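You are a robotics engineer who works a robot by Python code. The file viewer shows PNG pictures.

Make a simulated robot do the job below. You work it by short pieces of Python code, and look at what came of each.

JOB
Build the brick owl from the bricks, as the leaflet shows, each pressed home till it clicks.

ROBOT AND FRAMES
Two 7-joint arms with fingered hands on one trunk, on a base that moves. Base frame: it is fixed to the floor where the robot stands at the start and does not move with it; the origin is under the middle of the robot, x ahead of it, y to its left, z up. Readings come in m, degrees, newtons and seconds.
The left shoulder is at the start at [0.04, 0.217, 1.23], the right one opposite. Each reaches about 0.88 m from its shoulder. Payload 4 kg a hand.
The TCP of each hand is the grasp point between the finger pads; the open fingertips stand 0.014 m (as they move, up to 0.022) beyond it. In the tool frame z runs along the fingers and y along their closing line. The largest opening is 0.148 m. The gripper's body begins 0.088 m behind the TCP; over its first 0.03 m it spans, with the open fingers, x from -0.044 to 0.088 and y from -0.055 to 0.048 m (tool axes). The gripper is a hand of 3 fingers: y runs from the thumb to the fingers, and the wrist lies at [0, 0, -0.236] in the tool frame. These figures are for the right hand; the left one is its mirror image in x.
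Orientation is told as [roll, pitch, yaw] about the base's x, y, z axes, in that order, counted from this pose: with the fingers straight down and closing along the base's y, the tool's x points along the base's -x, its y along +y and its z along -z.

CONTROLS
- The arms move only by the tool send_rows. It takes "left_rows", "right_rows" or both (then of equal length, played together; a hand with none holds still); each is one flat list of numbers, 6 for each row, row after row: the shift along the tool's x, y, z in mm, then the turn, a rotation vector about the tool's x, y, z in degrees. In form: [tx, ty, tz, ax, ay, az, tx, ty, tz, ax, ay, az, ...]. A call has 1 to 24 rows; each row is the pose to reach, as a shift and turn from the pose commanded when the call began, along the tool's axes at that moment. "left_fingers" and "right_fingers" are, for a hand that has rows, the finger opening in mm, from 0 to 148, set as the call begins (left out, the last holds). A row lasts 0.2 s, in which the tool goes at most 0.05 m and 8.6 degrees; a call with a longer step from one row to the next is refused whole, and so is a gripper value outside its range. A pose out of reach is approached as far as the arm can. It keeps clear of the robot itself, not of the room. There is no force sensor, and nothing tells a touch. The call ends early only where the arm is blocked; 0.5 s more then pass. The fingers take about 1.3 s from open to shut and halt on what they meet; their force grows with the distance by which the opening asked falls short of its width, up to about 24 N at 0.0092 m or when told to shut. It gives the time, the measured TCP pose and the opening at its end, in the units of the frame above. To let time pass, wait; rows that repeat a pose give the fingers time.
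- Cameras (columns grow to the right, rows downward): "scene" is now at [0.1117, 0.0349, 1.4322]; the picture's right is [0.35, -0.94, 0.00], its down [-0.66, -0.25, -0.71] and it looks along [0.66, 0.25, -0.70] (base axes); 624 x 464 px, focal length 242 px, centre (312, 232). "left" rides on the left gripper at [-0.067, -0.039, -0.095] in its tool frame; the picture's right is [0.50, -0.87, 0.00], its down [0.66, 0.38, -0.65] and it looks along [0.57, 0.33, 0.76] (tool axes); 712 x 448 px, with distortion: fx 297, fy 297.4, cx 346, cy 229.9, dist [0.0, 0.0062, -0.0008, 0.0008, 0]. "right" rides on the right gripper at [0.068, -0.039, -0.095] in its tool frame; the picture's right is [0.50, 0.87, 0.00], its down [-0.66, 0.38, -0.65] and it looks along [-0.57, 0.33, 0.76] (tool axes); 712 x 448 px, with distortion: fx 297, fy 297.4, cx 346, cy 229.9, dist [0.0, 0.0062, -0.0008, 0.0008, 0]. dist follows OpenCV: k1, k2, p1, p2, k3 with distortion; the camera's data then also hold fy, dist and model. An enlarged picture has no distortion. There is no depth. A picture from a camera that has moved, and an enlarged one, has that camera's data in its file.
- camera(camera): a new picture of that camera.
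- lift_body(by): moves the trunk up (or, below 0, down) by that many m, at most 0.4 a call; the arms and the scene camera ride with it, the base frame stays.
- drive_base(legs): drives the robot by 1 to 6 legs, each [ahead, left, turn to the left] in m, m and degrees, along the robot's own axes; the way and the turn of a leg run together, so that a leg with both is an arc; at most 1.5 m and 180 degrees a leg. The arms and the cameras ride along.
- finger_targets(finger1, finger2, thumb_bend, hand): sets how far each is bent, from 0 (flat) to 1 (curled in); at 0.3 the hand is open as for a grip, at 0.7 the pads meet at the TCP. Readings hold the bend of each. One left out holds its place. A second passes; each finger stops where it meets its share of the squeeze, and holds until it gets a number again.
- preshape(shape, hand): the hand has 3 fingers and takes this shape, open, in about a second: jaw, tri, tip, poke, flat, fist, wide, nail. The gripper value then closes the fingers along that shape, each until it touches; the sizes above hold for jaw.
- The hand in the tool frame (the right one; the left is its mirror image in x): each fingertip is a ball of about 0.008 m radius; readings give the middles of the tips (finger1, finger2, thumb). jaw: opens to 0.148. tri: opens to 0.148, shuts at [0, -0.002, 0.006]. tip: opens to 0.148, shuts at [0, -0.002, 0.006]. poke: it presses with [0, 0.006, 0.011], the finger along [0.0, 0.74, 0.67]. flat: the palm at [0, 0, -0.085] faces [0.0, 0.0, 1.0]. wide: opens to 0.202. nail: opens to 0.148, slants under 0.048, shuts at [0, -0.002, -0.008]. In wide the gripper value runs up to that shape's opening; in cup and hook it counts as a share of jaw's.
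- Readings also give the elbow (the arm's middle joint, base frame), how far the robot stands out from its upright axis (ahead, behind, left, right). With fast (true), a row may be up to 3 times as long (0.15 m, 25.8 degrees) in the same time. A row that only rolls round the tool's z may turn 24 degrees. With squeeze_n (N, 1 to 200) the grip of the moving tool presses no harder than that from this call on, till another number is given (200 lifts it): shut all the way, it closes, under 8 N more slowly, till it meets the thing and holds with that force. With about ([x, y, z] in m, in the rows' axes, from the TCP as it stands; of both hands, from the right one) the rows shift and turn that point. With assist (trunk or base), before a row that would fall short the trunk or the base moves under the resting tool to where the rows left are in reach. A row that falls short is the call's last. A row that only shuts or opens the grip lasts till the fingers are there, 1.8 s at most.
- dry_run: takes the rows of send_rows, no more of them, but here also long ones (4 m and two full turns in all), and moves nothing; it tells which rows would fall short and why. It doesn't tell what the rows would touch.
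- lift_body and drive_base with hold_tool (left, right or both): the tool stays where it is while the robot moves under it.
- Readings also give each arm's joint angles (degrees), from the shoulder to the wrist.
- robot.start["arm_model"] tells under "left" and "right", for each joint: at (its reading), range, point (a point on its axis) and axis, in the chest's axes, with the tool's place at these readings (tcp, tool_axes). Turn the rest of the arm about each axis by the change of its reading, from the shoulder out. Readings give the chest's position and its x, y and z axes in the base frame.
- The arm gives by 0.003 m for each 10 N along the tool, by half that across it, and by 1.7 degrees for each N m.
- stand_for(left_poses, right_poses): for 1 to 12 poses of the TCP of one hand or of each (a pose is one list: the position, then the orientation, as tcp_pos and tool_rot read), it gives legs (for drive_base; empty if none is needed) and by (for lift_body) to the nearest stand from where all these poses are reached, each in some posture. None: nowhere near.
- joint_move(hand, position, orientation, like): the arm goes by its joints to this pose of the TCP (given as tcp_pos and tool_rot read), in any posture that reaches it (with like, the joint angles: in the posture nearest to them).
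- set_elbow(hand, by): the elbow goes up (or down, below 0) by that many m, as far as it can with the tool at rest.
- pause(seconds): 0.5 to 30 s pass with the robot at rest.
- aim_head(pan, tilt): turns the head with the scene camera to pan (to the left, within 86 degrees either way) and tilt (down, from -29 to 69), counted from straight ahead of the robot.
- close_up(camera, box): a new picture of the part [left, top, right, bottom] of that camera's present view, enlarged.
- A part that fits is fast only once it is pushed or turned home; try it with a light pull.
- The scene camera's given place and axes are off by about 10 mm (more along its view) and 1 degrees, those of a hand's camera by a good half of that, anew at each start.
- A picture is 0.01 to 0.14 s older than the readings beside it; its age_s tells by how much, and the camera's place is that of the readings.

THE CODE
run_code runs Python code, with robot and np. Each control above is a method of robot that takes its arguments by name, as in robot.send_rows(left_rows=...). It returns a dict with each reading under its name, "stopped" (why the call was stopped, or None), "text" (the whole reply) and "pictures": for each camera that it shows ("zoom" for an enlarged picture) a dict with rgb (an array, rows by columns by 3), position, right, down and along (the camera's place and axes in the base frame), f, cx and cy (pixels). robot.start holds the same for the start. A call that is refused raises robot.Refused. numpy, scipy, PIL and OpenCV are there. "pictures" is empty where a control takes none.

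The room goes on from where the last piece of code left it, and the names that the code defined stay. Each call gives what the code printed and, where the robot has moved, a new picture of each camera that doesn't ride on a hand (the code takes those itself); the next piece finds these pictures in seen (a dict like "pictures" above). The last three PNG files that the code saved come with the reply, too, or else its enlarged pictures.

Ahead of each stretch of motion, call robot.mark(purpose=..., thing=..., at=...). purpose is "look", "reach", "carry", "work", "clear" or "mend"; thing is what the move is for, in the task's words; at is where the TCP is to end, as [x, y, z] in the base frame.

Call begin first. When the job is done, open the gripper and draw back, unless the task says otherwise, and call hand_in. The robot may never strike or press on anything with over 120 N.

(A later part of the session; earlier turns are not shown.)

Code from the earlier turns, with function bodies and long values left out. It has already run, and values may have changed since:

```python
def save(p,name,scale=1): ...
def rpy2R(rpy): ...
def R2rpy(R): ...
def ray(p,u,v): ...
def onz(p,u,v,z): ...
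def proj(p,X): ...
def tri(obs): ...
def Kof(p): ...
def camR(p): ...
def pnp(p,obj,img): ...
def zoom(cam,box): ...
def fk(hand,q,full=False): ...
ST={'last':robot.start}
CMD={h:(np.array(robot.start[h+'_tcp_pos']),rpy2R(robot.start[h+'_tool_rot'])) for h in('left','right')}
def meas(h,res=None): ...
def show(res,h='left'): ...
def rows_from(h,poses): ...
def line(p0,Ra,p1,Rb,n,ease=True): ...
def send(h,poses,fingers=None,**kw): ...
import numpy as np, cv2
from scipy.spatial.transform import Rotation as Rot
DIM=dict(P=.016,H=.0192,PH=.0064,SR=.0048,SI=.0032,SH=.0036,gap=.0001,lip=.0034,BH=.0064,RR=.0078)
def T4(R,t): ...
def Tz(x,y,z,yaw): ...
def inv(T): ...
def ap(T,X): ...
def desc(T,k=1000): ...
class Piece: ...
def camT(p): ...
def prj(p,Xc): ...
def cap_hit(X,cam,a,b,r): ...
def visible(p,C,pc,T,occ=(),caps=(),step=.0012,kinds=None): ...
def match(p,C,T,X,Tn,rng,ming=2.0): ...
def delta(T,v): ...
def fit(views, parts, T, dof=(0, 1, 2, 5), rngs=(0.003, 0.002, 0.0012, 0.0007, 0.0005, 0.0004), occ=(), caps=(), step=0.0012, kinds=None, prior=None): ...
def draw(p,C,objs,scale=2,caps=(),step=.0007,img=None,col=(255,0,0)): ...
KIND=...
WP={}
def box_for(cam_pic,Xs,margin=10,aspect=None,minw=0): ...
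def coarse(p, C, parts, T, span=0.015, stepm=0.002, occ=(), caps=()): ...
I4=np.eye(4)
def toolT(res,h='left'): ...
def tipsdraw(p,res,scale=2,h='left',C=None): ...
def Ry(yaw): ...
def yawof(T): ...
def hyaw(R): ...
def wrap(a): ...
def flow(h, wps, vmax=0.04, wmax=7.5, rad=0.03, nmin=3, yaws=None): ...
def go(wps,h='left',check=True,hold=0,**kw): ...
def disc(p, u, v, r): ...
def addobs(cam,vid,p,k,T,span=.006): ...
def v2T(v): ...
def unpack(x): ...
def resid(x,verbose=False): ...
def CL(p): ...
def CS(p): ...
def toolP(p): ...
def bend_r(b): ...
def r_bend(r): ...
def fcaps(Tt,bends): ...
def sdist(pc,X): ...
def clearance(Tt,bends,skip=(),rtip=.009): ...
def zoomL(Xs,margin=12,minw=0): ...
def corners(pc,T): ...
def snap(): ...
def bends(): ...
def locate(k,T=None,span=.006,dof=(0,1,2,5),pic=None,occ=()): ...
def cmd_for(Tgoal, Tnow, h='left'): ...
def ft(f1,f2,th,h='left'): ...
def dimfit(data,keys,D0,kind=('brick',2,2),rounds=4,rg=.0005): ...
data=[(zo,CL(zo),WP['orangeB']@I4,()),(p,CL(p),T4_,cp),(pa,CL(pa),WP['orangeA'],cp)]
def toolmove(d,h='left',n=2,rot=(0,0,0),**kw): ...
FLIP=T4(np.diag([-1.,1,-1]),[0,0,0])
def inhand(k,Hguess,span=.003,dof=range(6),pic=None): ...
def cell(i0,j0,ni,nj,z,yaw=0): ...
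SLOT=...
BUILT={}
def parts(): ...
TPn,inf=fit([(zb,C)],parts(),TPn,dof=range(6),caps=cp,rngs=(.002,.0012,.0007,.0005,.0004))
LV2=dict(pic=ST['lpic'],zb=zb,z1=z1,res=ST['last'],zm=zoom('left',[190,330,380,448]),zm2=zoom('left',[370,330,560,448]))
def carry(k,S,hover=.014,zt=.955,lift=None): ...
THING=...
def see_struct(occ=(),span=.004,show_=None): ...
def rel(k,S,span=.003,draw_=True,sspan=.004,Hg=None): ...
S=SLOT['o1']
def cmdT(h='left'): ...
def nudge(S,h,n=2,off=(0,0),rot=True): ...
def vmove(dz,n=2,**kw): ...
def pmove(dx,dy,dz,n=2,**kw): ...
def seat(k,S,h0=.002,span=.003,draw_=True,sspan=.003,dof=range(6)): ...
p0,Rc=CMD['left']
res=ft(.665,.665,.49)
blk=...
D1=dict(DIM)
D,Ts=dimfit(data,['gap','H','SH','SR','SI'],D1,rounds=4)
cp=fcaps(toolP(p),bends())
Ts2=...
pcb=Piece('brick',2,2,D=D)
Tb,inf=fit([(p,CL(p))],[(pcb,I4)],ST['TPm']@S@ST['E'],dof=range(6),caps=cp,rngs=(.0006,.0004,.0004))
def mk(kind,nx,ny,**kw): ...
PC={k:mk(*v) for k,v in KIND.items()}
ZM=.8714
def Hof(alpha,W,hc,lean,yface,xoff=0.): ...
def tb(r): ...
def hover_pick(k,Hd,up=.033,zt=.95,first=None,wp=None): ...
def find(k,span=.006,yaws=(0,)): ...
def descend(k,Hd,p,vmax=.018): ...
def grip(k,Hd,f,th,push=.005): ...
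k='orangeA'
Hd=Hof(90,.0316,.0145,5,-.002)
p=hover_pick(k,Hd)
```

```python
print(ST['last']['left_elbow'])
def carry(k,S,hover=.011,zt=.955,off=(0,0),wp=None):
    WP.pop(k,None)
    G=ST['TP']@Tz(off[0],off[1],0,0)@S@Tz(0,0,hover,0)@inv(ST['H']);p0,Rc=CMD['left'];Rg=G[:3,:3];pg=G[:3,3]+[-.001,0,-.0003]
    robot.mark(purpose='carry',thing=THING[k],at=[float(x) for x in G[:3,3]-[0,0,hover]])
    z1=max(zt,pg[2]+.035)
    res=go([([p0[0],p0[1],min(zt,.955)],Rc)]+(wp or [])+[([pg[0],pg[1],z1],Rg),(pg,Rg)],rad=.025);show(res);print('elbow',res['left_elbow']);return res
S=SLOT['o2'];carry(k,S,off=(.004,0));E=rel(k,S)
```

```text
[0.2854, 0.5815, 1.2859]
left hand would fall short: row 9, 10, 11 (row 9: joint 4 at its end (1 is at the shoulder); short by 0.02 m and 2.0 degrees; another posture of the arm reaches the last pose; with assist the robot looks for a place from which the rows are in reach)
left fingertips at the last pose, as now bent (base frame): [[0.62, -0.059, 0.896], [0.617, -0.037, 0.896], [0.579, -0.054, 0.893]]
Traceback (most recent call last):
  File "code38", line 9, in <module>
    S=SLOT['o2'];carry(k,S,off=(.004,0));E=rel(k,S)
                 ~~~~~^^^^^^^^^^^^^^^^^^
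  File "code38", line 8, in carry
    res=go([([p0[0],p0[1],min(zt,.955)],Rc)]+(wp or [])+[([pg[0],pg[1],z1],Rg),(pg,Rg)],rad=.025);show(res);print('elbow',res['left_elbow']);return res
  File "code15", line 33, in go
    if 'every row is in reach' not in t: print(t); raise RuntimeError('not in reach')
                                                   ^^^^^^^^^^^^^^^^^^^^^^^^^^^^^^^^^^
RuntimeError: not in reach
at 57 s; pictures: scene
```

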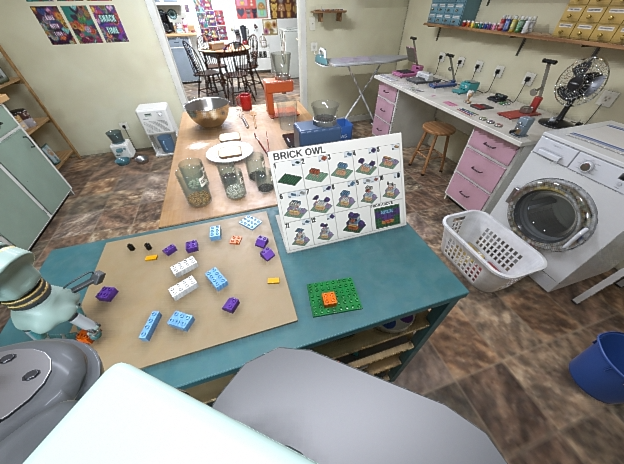

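```python
SH=np.array([.288,.222])
def bow(pa,Ra,pb,Rb,z,dmin=.365):
    ts=np.linspace(0,1,21);X=pa[:2]+(pb[:2]-pa[:2])*ts[:,None];d=np.linalg.norm(X-SH,axis=1);i=d.argmin()
    if d[i]>dmin-.025 or i<3 or i>17: return []
    q=SH+(X[i]-SH)/d[i]*dmin
    return [(np.r_[q,z],Ra@Rot.from_rotvec(Rot.from_matrix(Ra.T@Rb).as_rotvec()*ts[i]).as_matrix())]
def carry(k,S,hover=.011,zt=.955,off=(0,0)):
    WP.pop(k,None)
    G=ST['TP']@Tz(off[0],off[1],0,0)@S@Tz(0,0,hover,0)@inv(ST['H']);p0,Rc=CMD['left'];Rg=G[:3,:3];pg=G[:3,3]+[-.001,0,-.0003]
    robot.mark(purpose='carry',thing=THING[k],at=[float(x) for x in G[:3,3]-[0,0,hover]])
    z1=max(zt,pg[2]+.035)
    res=go([([p0[0],p0[1],.955],Rc)]+bow(p0,Rc,pg,Rg,(z1+.955)/2)+[([pg[0],pg[1],z1],Rg),(pg,Rg)],rad=.03,vmax=.044);show(res);print('elbow',res['left_elbow']);return res
def hover_pick(k,Hd,up=.033,zt=.95,yaws=(0,),span=.006):
    G=WP[k]@inv(Hd);p0,Rc=CMD['left'];Rg=G[:3,:3];pg=G[:3,3]+[-.001,0,-.0003]
    print('hand yaw',round(hyaw(Rg),1),clearance(G,bends(),rtip=.008))
    robot.mark(purpose='reach',thing=THING[k],at=[float(x) for x in G[:3,3]])
    d=pg-p0;d[2]=0;d/=np.linalg.norm(d);z0=max(zt,p0[2]+.004)
    res=go([(np.r_[(p0+d*.025)[:2],z0],Rc)]+bow(p0,Rc,pg,Rg,z0)+[(np.r_[(pg-d*.015)[:2],zt],Rg),(pg+[0,0,up],Rg)],vmax=.044);show(res);print('elbow',res['left_elbow'])
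    snap();return find(k,yaws=yaws,span=span)
S=SLOT['o2'];carry(k,S,off=(.004,0));E=rel(k,S)
```

```text
t 62.1 stopped None | left [0.6108, -0.049, 0.9022] [5.2, 0.3, -80.9] w 0.024 bend [0.67, 0.68, 0.57] q [74.3, 26.4, -87.3, 112.5, -147.4, 114.9, -101.7]
elbow [0.6423, 0.221, 1.1395]
orangeA in tool [ -1.84 -13.76  17.16] lean x,y [0.55 5.81] yaw -0.96 0.97 0.039 309
  plate xyz [611.9  -30.08 870.43] rpy [ -0.22   0.   -80.56] 0.84 0.075 | piece vs slot xyz [ 4.91  0.19 13.24] rpy [-0.44 -0.32 -1.22] | cmd-tool [-1.9 -0.3 -0.9]
at 62 s; pictures: scene, a.png, b.png
```

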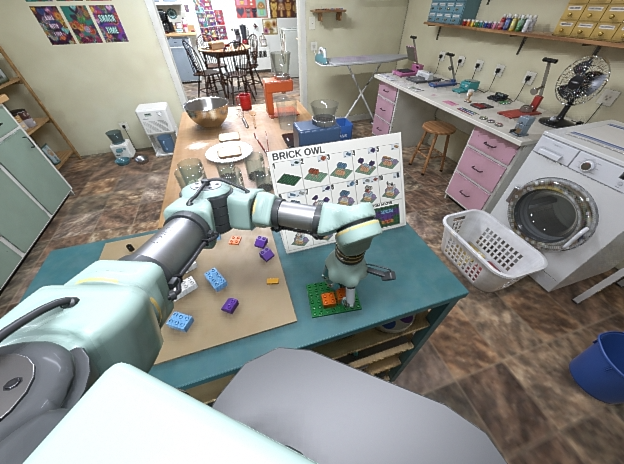

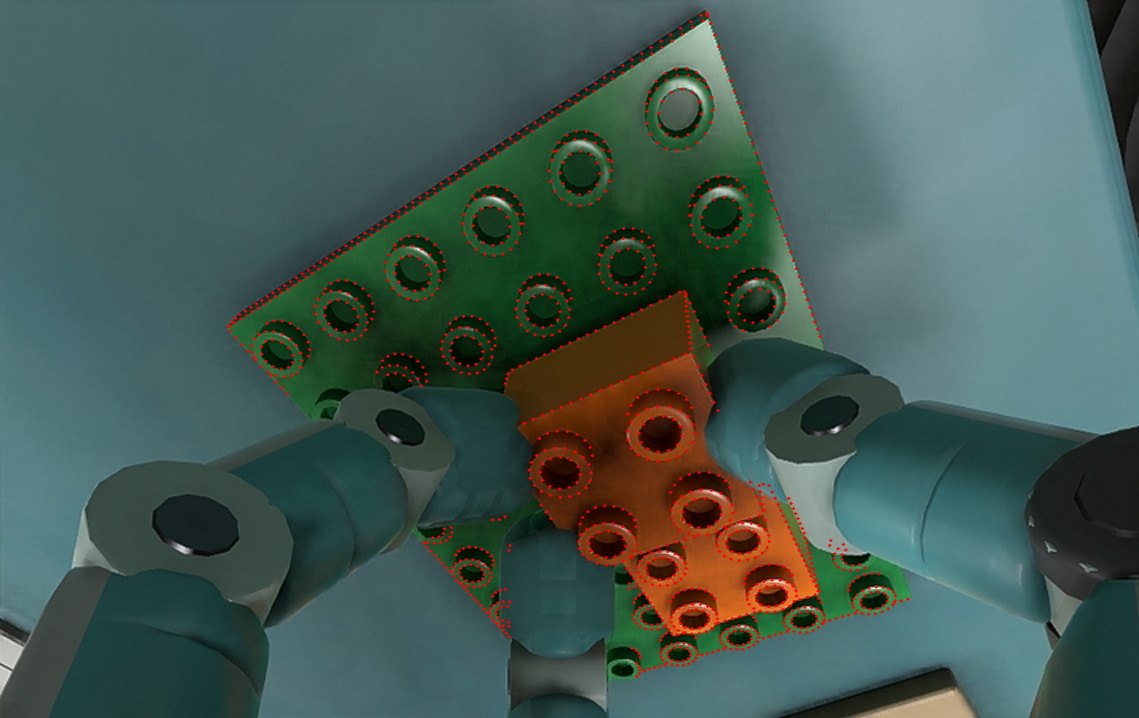

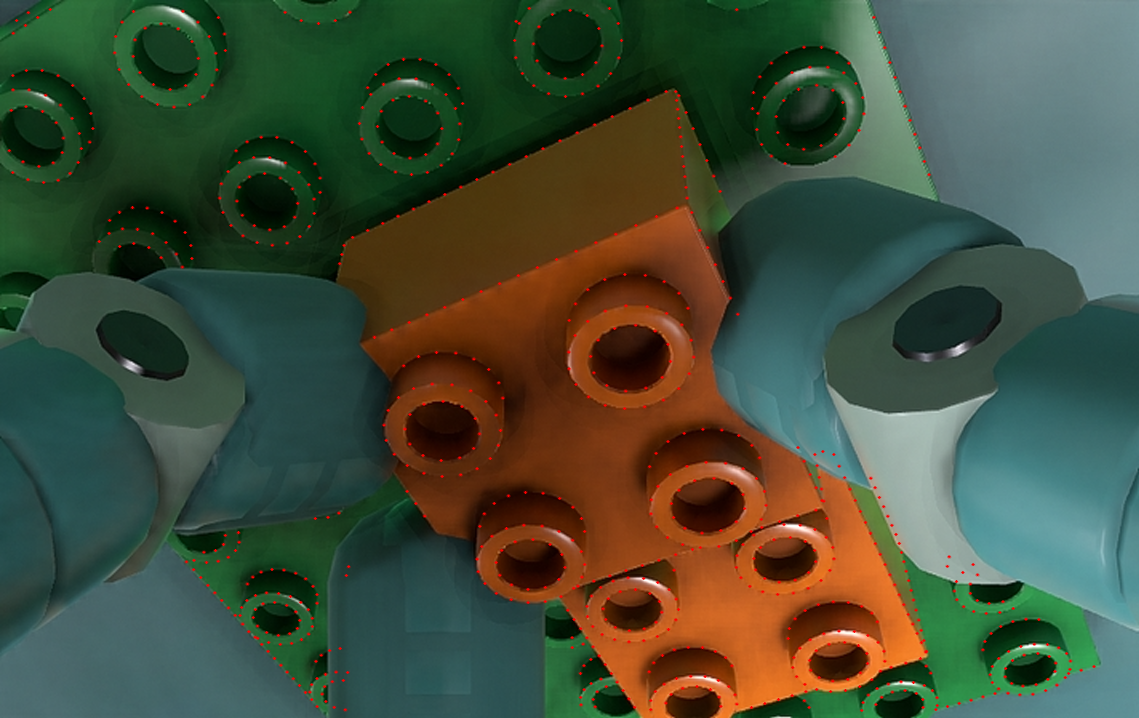

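```python
PC['base']=mk('base',8,6,gap=.00036,BH=.0064)
def nudge(S,h,n=2,off=(0,0),rot=True):
    Sg=Tz(off[0],off[1],h,0)@S;Gp=Sg@inv(ST['H'])
    if not rot:
        Tb=ST['Tt_in_P']@ST['H'];Gp=ST['Tt_in_P'].copy();Gp[:3,3]+=Sg[:3,3]-Tb[:3,3]
    G=cmdT()@inv(ST['Tt_in_P'])@Gp;p0,Rc=CMD['left']
    res=send('left',line(p0,Rc,G[:3,3],G[:3,:3],n));show(res);return res
nudge(S,.0058,off=(.0002,0));E=rel(k,S,span=.001,sspan=.003,draw_=False)
if np.abs(E[:2,3]).max()<.0012:
    robot.mark(purpose='work',thing=THING[k],at=[float(x) for x in CMD['left'][0]-[0,0,.004]])
    nudge(S,.0015,rot=False);E=rel(k,S,span=.002,sspan=.003)
```

```text
t 62.8 stopped None | left [0.6095, -0.044, 0.8958] [5.8, 0.2, -79.8] w 0.024 bend [0.67, 0.68, 0.57] q [73.5, 26.8, -87.9, 113.3, -148.7, 114.8, -100.0]
orangeA in tool [ -1.84 -13.78  17.16] lean x,y [0.52 5.82] yaw -0.97 0.96 0.041 309
  plate xyz [611.73 -29.85 868.39] rpy [ -0.16  -0.   -80.55] 0.89 0.078 | piece vs slot xyz [ 0.71 -0.96  7.23] rpy [ 0.01 -0.28 -0.3 ] | cmd-tool [-0.9  0.1 -0.3]
t 63.8 stopped None | left [0.6111, -0.0445, 0.8919] [5.8, 0.2, -79.8] w 0.0253 bend [0.68, 0.68, 0.58] q [73.2, 27.0, -88.0, 113.0, -148.9, 114.2, -100.1]
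orangeA in tool [ -1.68 -14.11  16.51] lean x,y [-0.21  6.02] yaw -1.15 0.98 0.043 305
  plate xyz [612.35 -27.6  868.4 ] rpy [ -0.27   0.03 -80.62] 0.89 0.076 | piece vs slot xyz [ 1.88 -0.57  4.12] rpy [-0.11  0.34 -0.26] | cmd-tool [-1.7 -0.1 -2.3]
at 64 s; pictures: scene, a.png, b.png
```

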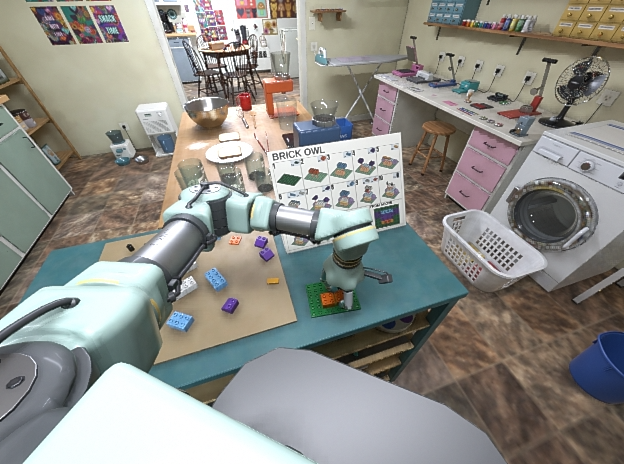

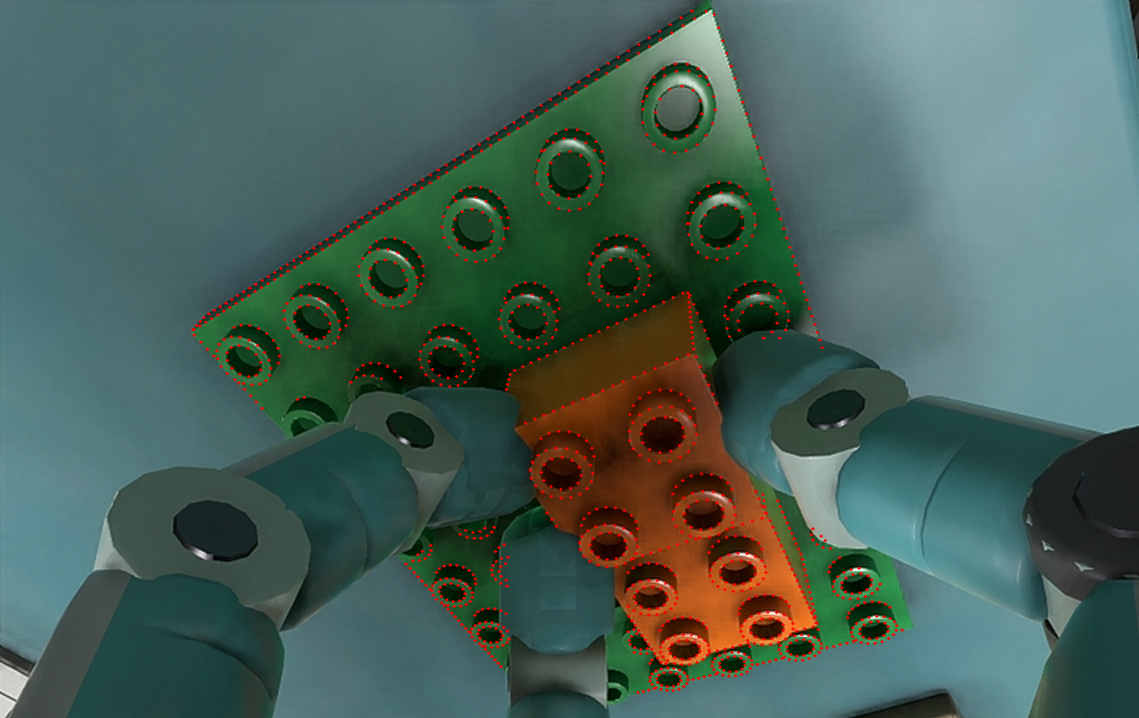

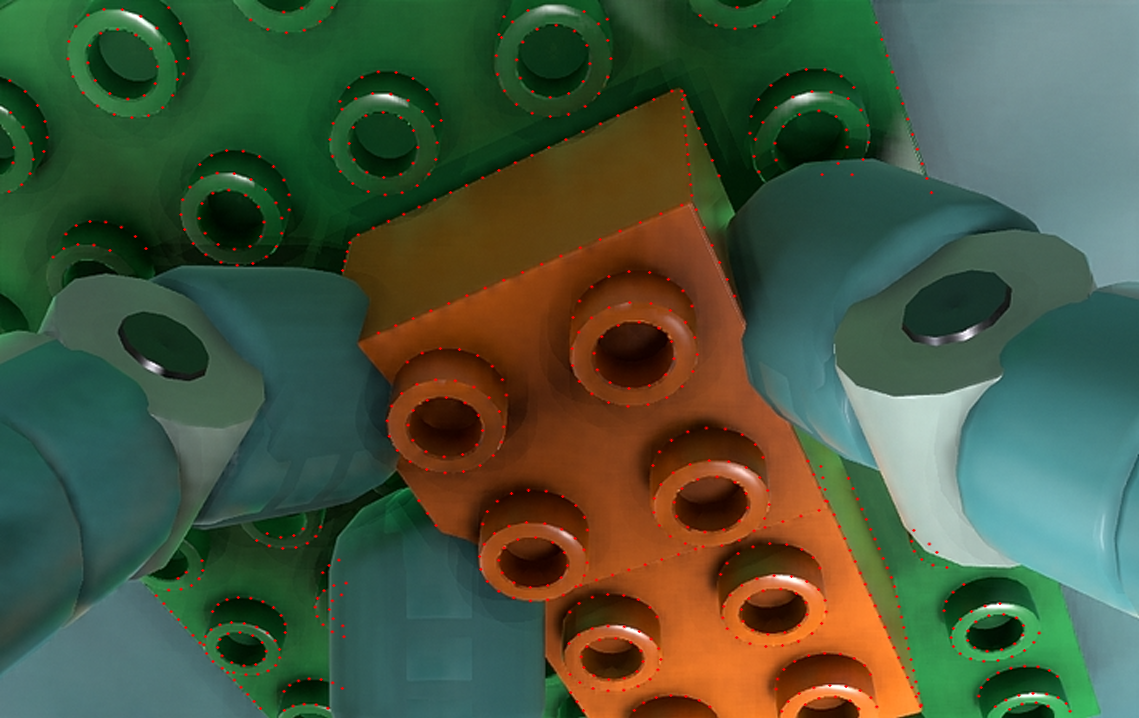

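```python
robot.mark(purpose='mend',thing=THING[k],at=[float(x) for x in CMD['left'][0]])
vmove(.0045)
res=ft(.70,.70,.575)
E=rel(k,S,span=.003,sspan=.003)
```

```text
cmd z 892.6 t 64.9 stopped None | left [0.6097, -0.0433, 0.8933] [5.6, 0.4, -79.8] w 0.0247 bend [0.67, 0.68, 0.55] q [73.5, 26.9, -88.1, 113.1, -148.6, 114.5, -100.0]
t 66.3 bend [0.65, 0.68, 0.56] tips [[-14.9, 9.0, 7.4], [6.1, 13.8, 5.2], [0.4, -28.5, 3.2]] w 0.025 
orangeA in tool [ -2.8  -11.25  15.99] lean x,y [-0.35  6.07] yaw -0.9 0.49 0.121 329
  plate xyz [610.26 -26.4  869.07] rpy [ -0.19  -0.08 -80.07] 0.83 0.084 | piece vs slot xyz [4.81 3.05 6.29] rpy [-0.27  0.73 -0.63] | cmd-tool [-0.9  0.5  0.2]
at 66 s; pictures: scene, a.png, b.png
```

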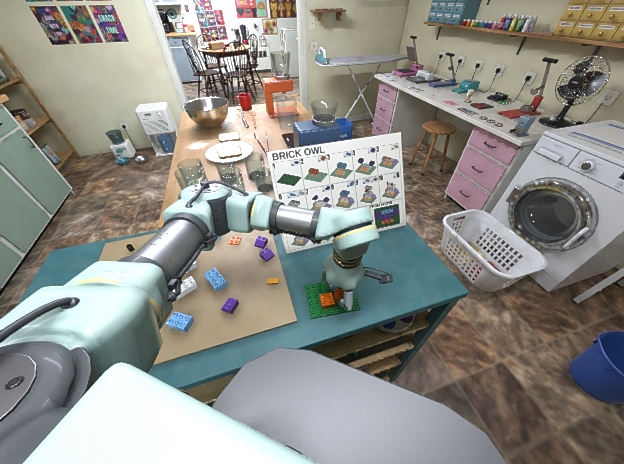

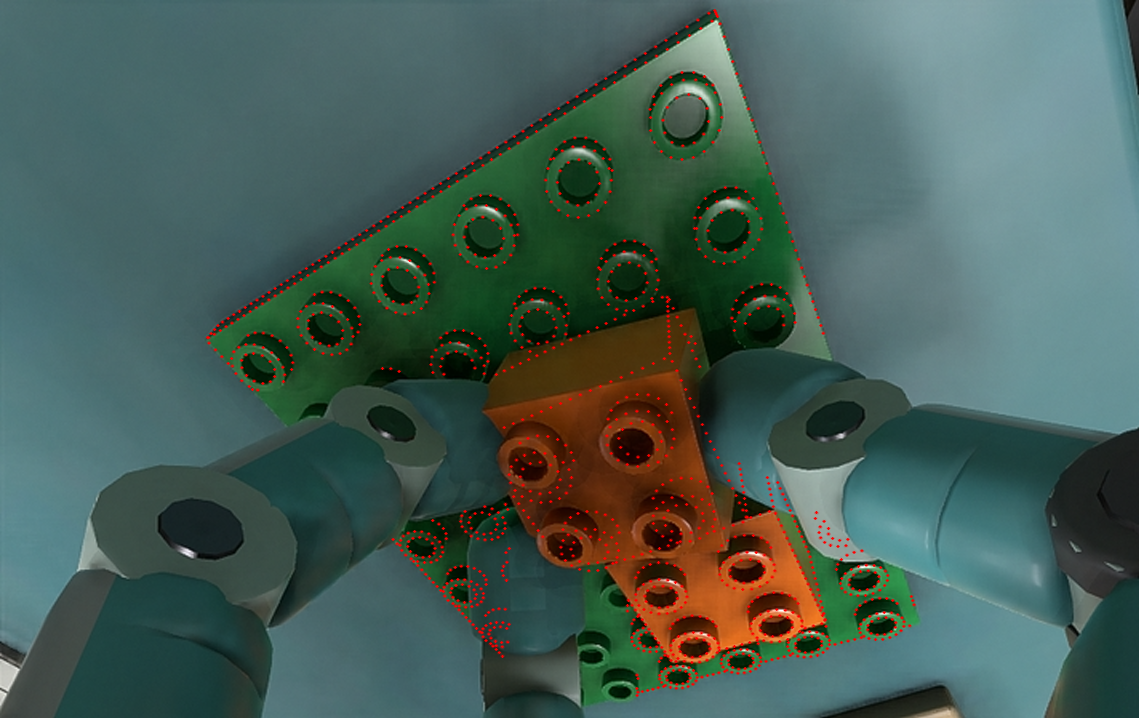

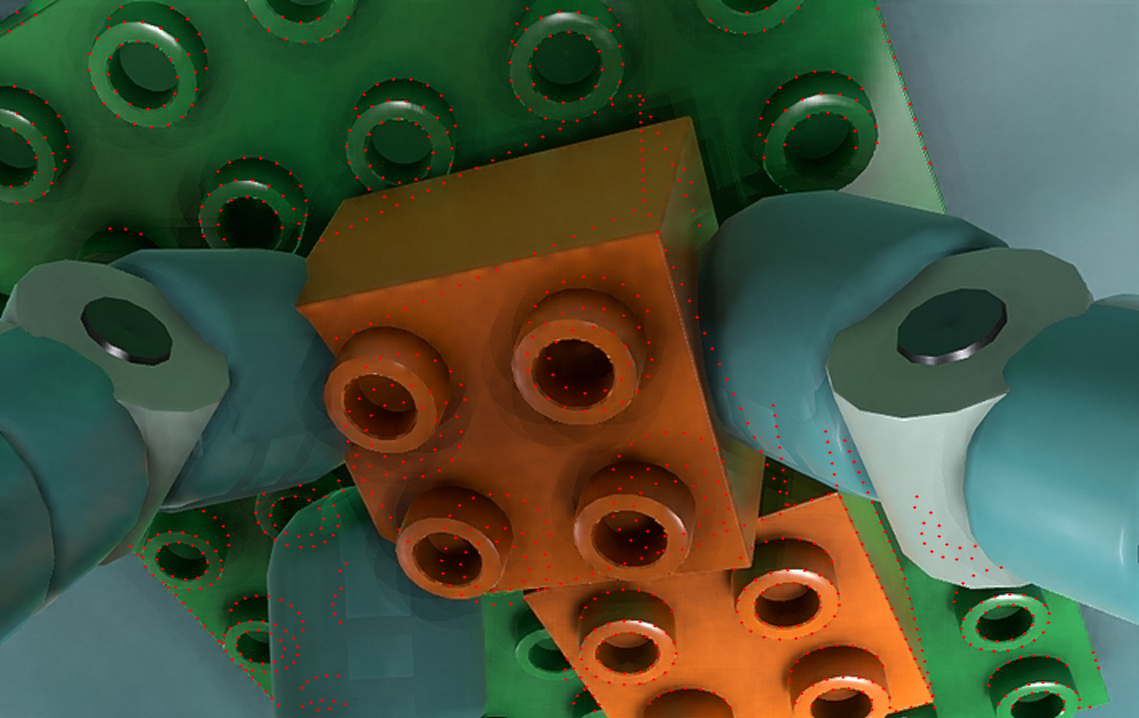

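```python
def inhand_wide(k,H0,yaws=(-14,-7,0,7,14),leans=(0,),span=.007):
    p=zoom('left',[225,100,525,289]);best=None
    for dy in yaws:
        for ln in leans:
            Hg=H0@T4(Rot.from_euler('xz',[ln,dy],degrees=True).as_matrix(),[0,0,0]);Tt=toolP(p);C=CL(p);caps=fcaps(Tt,bends());T=Tt@Hg
            Tc=coarse(p,C,[(PC[k],I4)],T,span=span,caps=caps)
            T,inf=fit([(p,C)],[(PC[k],I4)],Tc,dof=range(6) if PC[k].kind!='round' else range(5),rngs=(.003,.002,.0015,.001,.0007,.0005,.0004),caps=caps)
            if best is None or inf['inl']>best[1]['inl']: best=(inv(Tt)@T,inf)
    return best[0]
Hn=inhand_wide(k,ST['H'],yaws=(0,8,14,20),leans=(0,-6));E=rel(k,S,span=0,sspan=0,Hg=Hn)
```

```text
orangeA in tool [ -2.78 -12.52  13.99] lean x,y [-5.26 13.86] yaw -9.56 0.96 0.043 330
  plate xyz [610.26 -26.4  869.07] rpy [ -0.19  -0.07 -80.07] 0.84 0.082 | piece vs slot xyz [4.81 1.58 8.16] rpy [-9.01  4.32 -8.98] | cmd-tool [-0.9  0.5  0.2]
at 66 s; pictures: a.png, b.png
```

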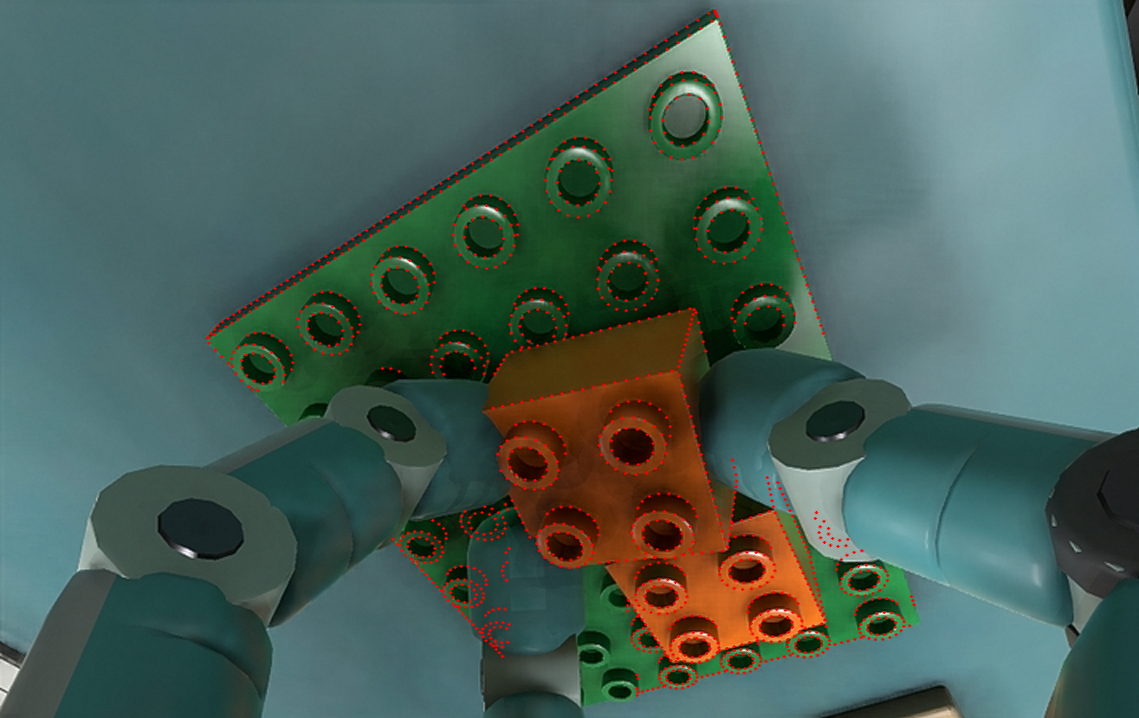

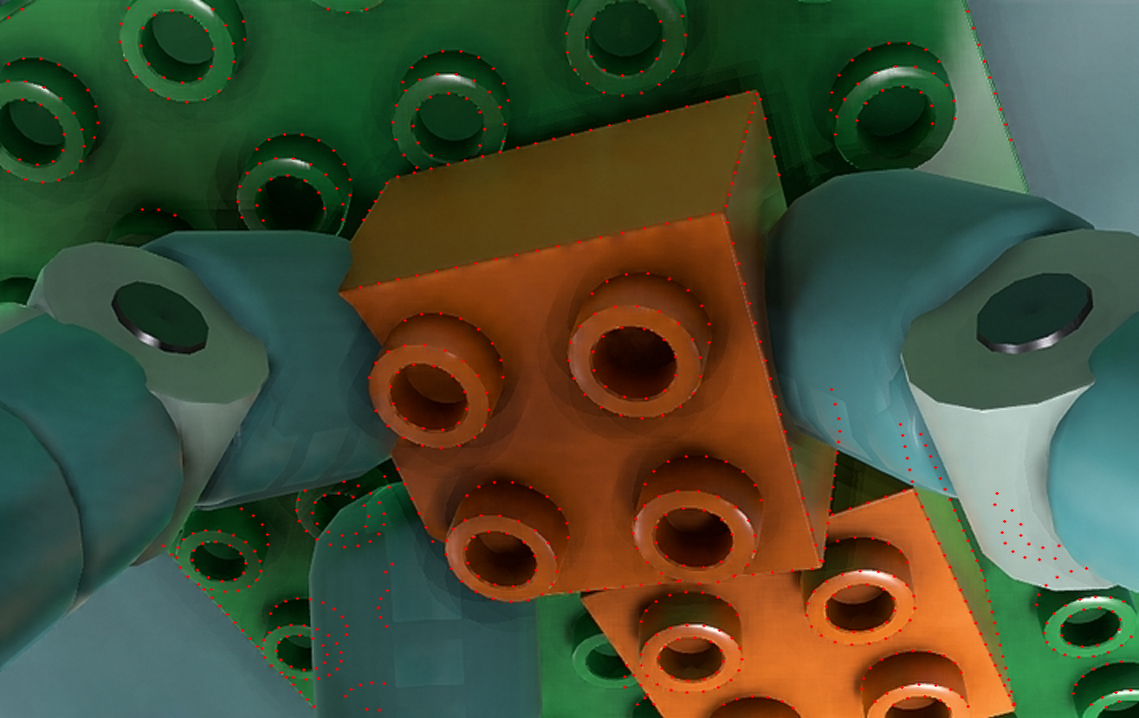

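```python
def tips_in(k=None):
    t=ap(inv(ST['H']),np.array(ST['last']['left_fingertips']));print('tips in piece',np.round(t*1e3,1).tolist())
tips_in()
res=ft(.68,.68,.578)
snap();Hn=inhand_wide(k,ST['H'],yaws=(0,5,10),leans=(0,6));E=rel(k,S,span=0,sspan=.003,Hg=Hn);tips_in()
```

```text
tips in piece [[8.0, 20.7, 12.7], [-13.6, 21.6, 14.0], [-1.0, -18.5, 6.3]]
t 67.8 bend [0.67, 0.7, 0.56] tips [[-15.3, 1.9, 5.6], [5.2, 5.3, 5.7], [0.2, -36.2, 6.3]] w 0.0262 
orangeA in tool [ -3.96 -16.27  15.91] lean x,y [-2.31  3.65] yaw -10.56 0.92 0.052 321
  plate xyz [607.36 -20.57 868.77] rpy [  0.41   0.74 -79.43] 0.35 0.255 | piece vs slot xyz [10.33 -0.05  7.45] rpy [  1.13   2.2  -10.73] | cmd-tool [-0.9 -1.1 -0.6]
tips in piece [[7.5, 19.2, 11.9], [-13.2, 18.8, 11.2], [-0.7, -21.0, 8.1]]
at 68 s; pictures: scene, a.png, b.png
```

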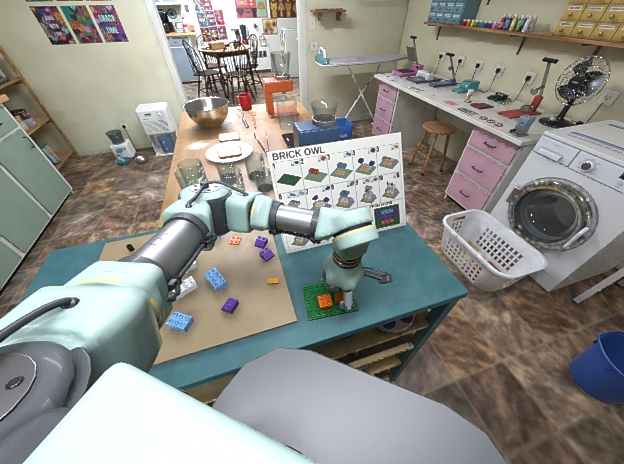

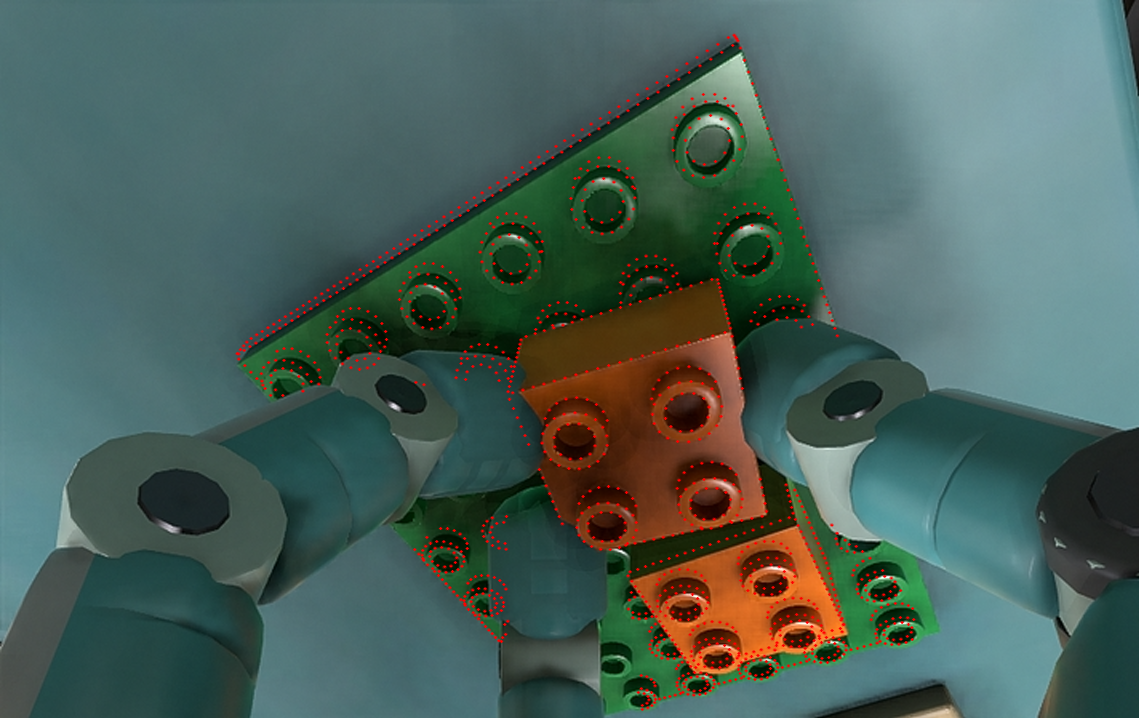

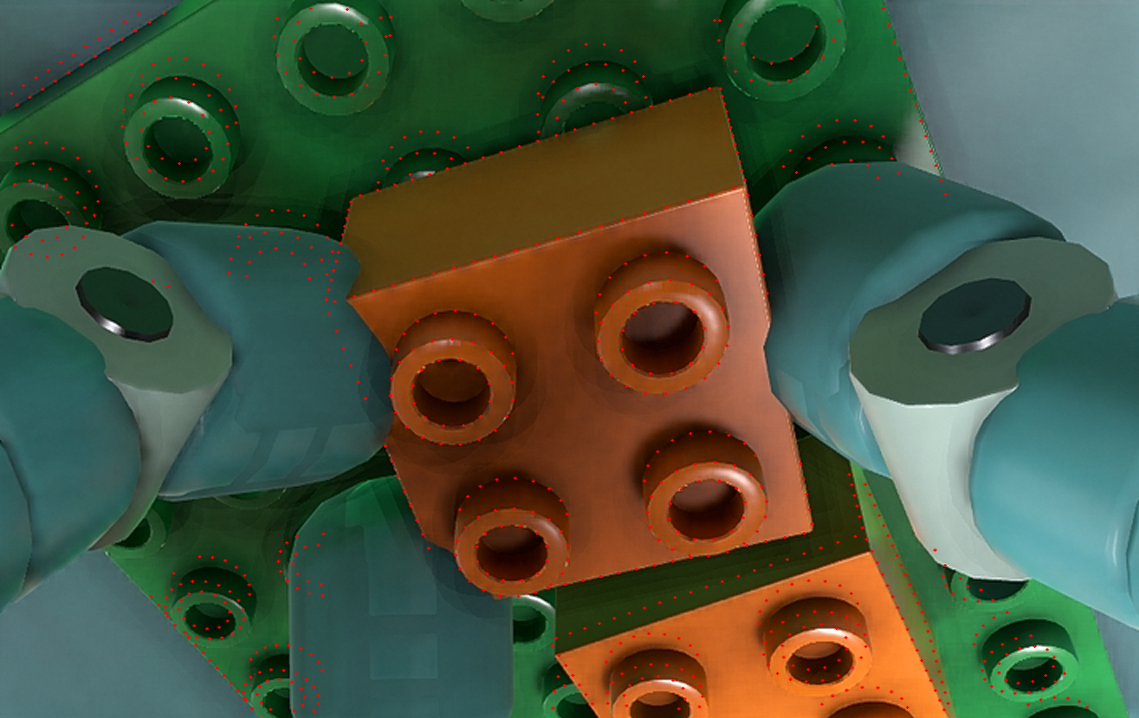

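```python
ST['TP']=Tz(.607,-.0185,.869,-79);T,inf,zb=see_struct(occ=[(PC[k],ST['Tb'])],span=.004);print(desc(T),inf)
ZTB=.8628
Tn=ST['TP']@Tz(.108,-.005,0,-3);Tn[2,3]=ZTB+.0003;G=Tn@inv(ST['H']);p0,Rc=CMD['left'];off=np.array([-.001,0,-.0003])
robot.mark(purpose='mend',thing=THING[k],at=[float(x) for x in G[:3,3]])
res=go([(p0+[0,-.008,.014],Rc),(np.r_[G[:2,3]+off[:2],p0[2]+.012],G[:3,:3]),(G[:3,3]+off,G[:3,:3])],vmax=.025,rad=.012);show(res)
snap();H,inf,p=inhand(k,ST['H']);print(desc(toolP(p)@H))
res=ft(.64,.64,.50)
WP[k]=Tn;snap();p=find(k,span=.012,yaws=(-10,0,10));print(desc(inv(toolP(p))@WP[k]))
```

```text
xyz [606.89 -19.76 869.86] rpy [ -0.27   0.01 -79.1 ] {'n': 1129, 'inl': 0.87, 'med': 0.076, 'sd': array([0.01, 0.02, 0.03, 0.5 , 0.62, 0.28])}
t 69.4 stopped None | left [0.6352, -0.1152, 0.8801] [3.7, -2.0, -71.6] w 0.0259 bend [0.69, 0.69, 0.56] q [73.2, 17.8, -87.2, 96.6, -145.4, 108.5, -95.9]
orangeA in tool [ -2.88 -18.26  15.74] lean x,y [-1.88  3.48] yaw -9.61 0.55 0.111 319
xyz [ 620.98 -125.31  864.25] rpy [  0.31  -0.18 -81.07]
t 70.5 bend [0.64, 0.64, 0.5] tips [[-16.3, 8.8, 5.2], [16.8, 9.1, 5.1], [0.0, -45.6, 5.5]] w 0.0424 
orangeA xyz [ 619.19 -124.23  863.14] rpy [  0.    0.  -75.1] 0.94 0.059 373 moved [-3.2  2.5  0. ] cmd-tool [-2.1 -1.4  1.1]
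xyz [ -1.58 -19.95  14.13] rpy [ 176.11   -1.84 -176.37]
at 71 s; pictures: scene, a.png
```

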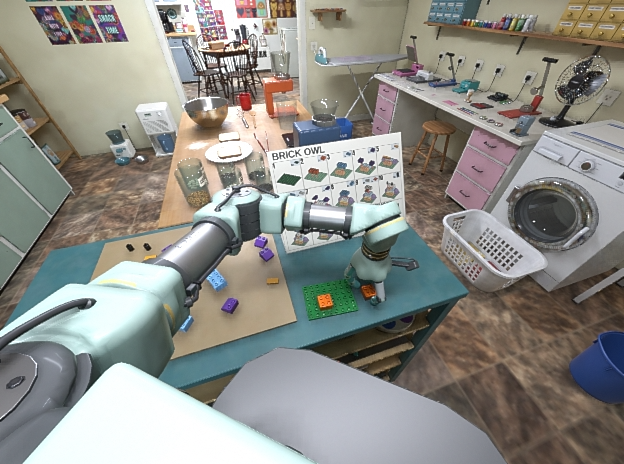

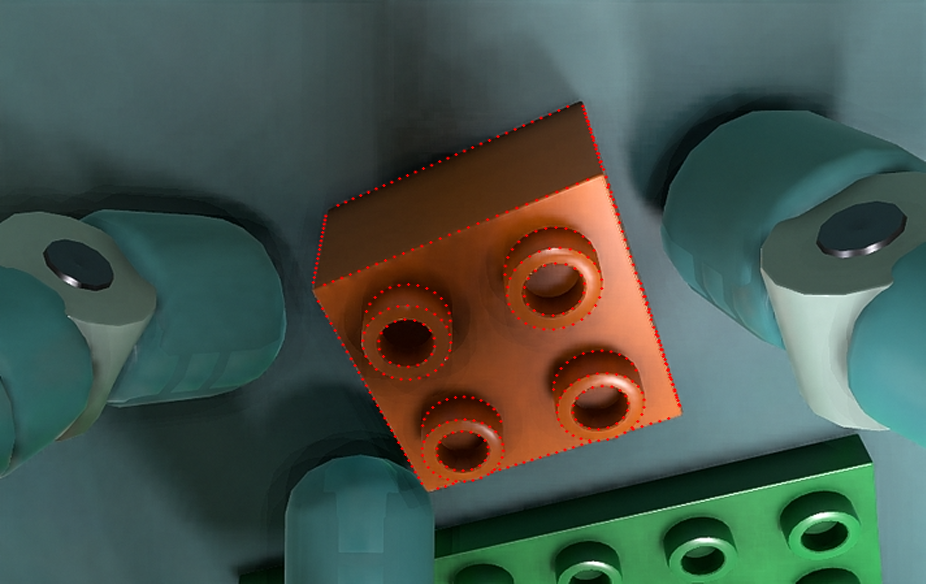

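```python
def ft(f1,f2,th,h='left'):
    a={n:float(v) for n,v in(('finger1',f1),('finger2',f2),('thumb_bend',th)) if v is not None}
    res=robot.finger_targets(hand=h,**a);ST['last']=res
    print('t',res['clock'],'bend',res[h+'_bend'],'tips',np.round(np.array(res[h+'_fingertips'])*1e3,1).tolist(),'w',res[h+'_gripper_width'],res['stopped'] or '')
    return res
Hd=Hof(90,.0316,.0152,5,-.004,xoff=-.0007)
G=WP[k]@inv(Hd);pc_=CMD['left'][0]+G[:3,3]-toolP(p)[:3,3];pc_[2]=G[2,3]
res=go([(pc_,G[:3,:3])]);show(res)
ft(.69,.69,None);snap();H,inf,p=inhand(k,Hd);print('wanted',Hd[:3,3]*1e3)
H=grip(k,Hd,None,.574,push=.005) if False else None
ft(None,None,.574);snap();H,inf,p=inhand(k,T4(np.eye(3),[0,.005,0])@Hd,span=.004);ST['H']=H;tips_in()
save(draw(p,CL(p),[(PC[k],toolP(p)@H)],step=.001,scale=1.3,caps=fcaps(toolP(p),bends())),'b.png')
```

```text
t 71.6 stopped None | left [0.6371, -0.1184, 0.8846] [5.1, 0.2, -75.0] w 0.0419 bend [0.64, 0.64, 0.5] q [75.3, 16.0, -89.3, 95.0, -144.3, 109.6, -99.2]
t 72.4 bend [0.69, 0.69, 0.5] tips [[-8.7, 4.9, 6.3], [9.9, 5.8, 6.3], [0.3, -44.7, 5.7]] w 0.0363 
orangeA in tool [ -1.   -20.23  19.66] lean x,y [0.17 5.31] yaw -0.09 0.96 0.048 347
wanted [ -0.7    -21.0646  19.7651]
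t 73.5 bend [0.67, 0.67, 0.58] tips [[-9.2, 9.3, 7.1], [8.5, 8.8, 7.1], [-0.1, -33.0, 6.6]] w 0.0277 
orangeA in tool [ -1.2  -13.6   20.93] lean x,y [0.24 5.26] yaw -0.08 0.96 0.047 282
tips in piece [[8.0, 21.5, 15.8], [-9.7, 21.0, 15.9], [-1.0, -20.6, 12.5]]
at 74 s; pictures: scene, b.png
```

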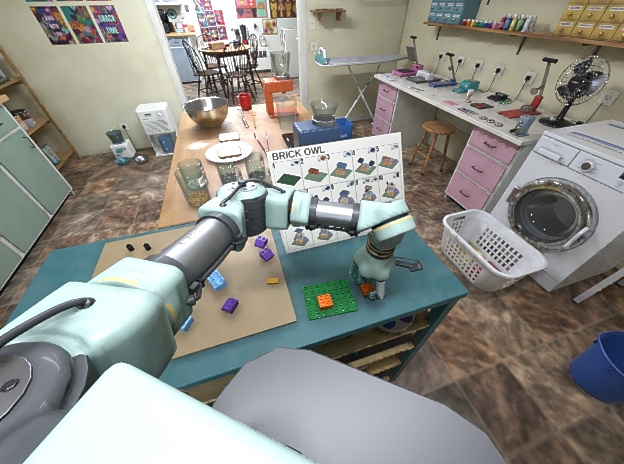

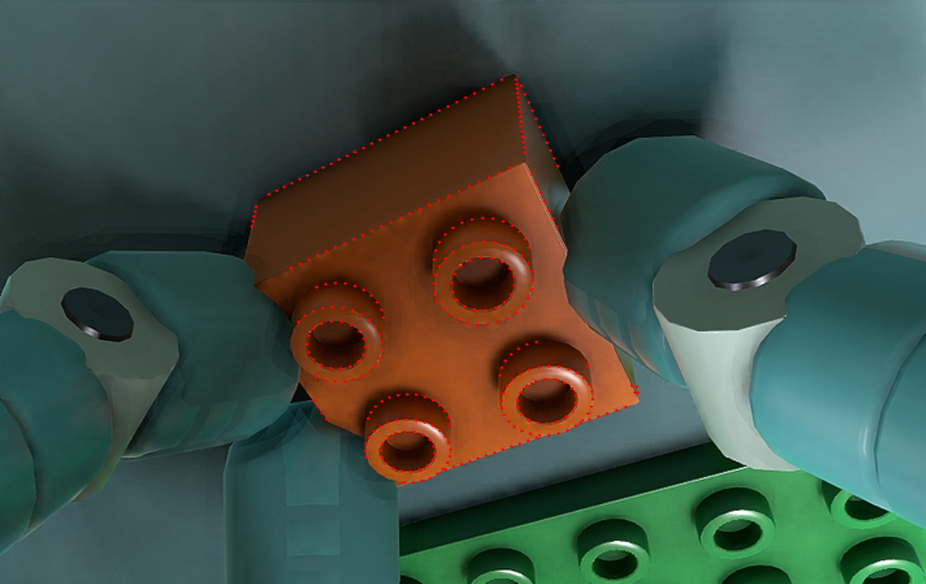

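```python
robot.mark(purpose='carry',thing=THING[k],at=[0.607,-0.035,0.893])
vmove(.012,n=2);snap();H,inf,p=inhand(k,ST['H'],span=.005);ST['H']=H;print(ST['last']['left_fingertips']);tips_in()
save(draw(p,CL(p),[(PC[k],toolP(p)@H)],step=.001,scale=1.3,caps=fcaps(toolP(p),bends())),'b.png')
```

```text
cmd z 896.7 t 74.5 stopped None | left [0.6354, -0.1187, 0.8983] [5.0, 0.2, -75.0] w 0.0276 bend [0.68, 0.68, 0.58] q [76.8, 16.0, -89.0, 95.5, -143.3, 110.6, -99.3]
orangeA in tool [ -1.74 -14.18  20.52] lean x,y [1.57 4.89] yaw -0.23 0.94 0.047 274
[[-0.0094, 0.0085, 0.0062], [0.0077, 0.0081, 0.0068], [0.0, -0.0335, 0.0062]]
tips in piece [[8.0, 21.4, 16.0], [-9.1, 21.0, 15.8], [-1.3, -20.5, 12.7]]
at 75 s; pictures: scene, b.png
```

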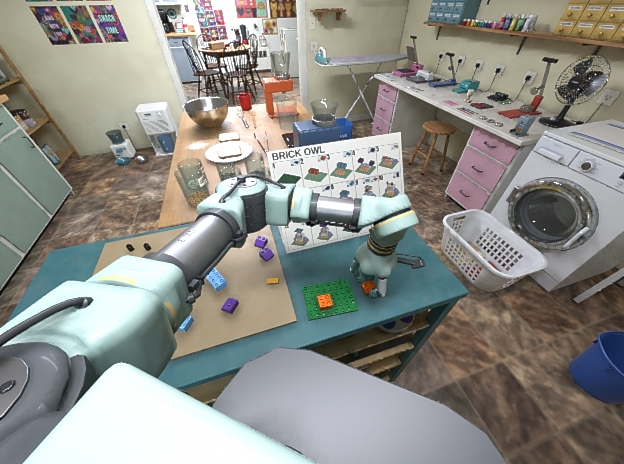

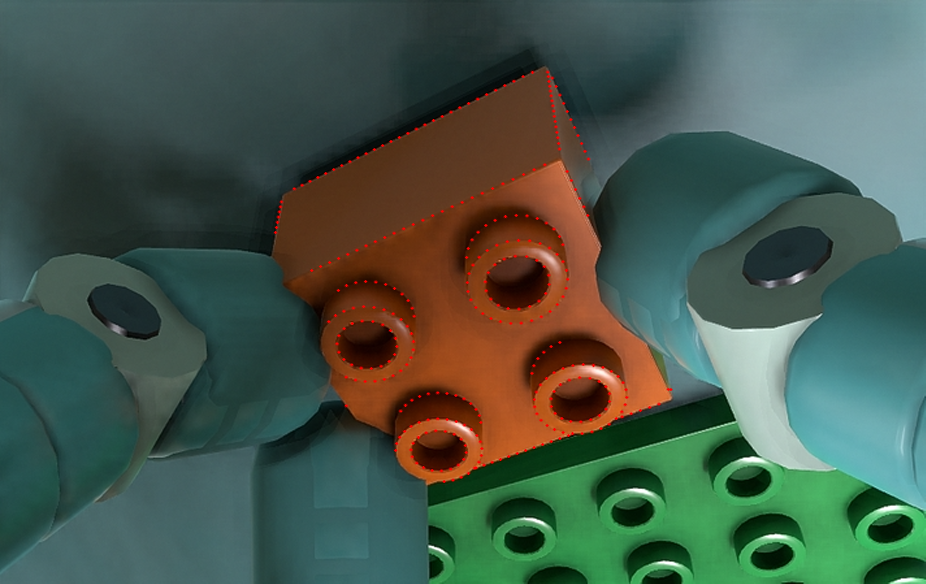

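```python
WP.pop(k,None)
G=ST['TP']@Tz(.0025,0,.008,0)@S@inv(ST['H']);p0,Rc=CMD['left'];pg=G[:3,3]+[-.001,0,-.0005]
res=go([(p0+[0,.005,.008],Rc),(pg+[0,-.012,.003],G[:3,:3]),(pg,G[:3,:3])],vmax=.025,rad=.012);show(res)
E=rel(k,S,span=.002,sspan=.004);tips_in()
```

```text
t 76.2 stopped None | left [0.605, -0.0373, 0.9005] [4.9, 1.7, -78.3] w 0.0276 bend [0.68, 0.68, 0.58] q [76.9, 27.2, -90.7, 113.9, -144.1, 113.1, -96.7]
orangeA in tool [ -1.75 -14.17  20.6 ] lean x,y [1.74 4.93] yaw -0.21 0.97 0.046 272
  plate xyz [606.7  -19.79 869.69] rpy [ -0.33   0.07 -79.02] 0.88 0.075 | piece vs slot xyz [ 2.4  -0.28  8.93] rpy [ 0.22 -0.12  0.45] | cmd-tool [-0.6 -0.1 -1.4]
tips in piece [[8.0, 21.4, 16.1], [-9.1, 20.9, 15.9], [-1.2, -20.5, 12.7]]
at 76 s; pictures: scene, a.png, b.png
```

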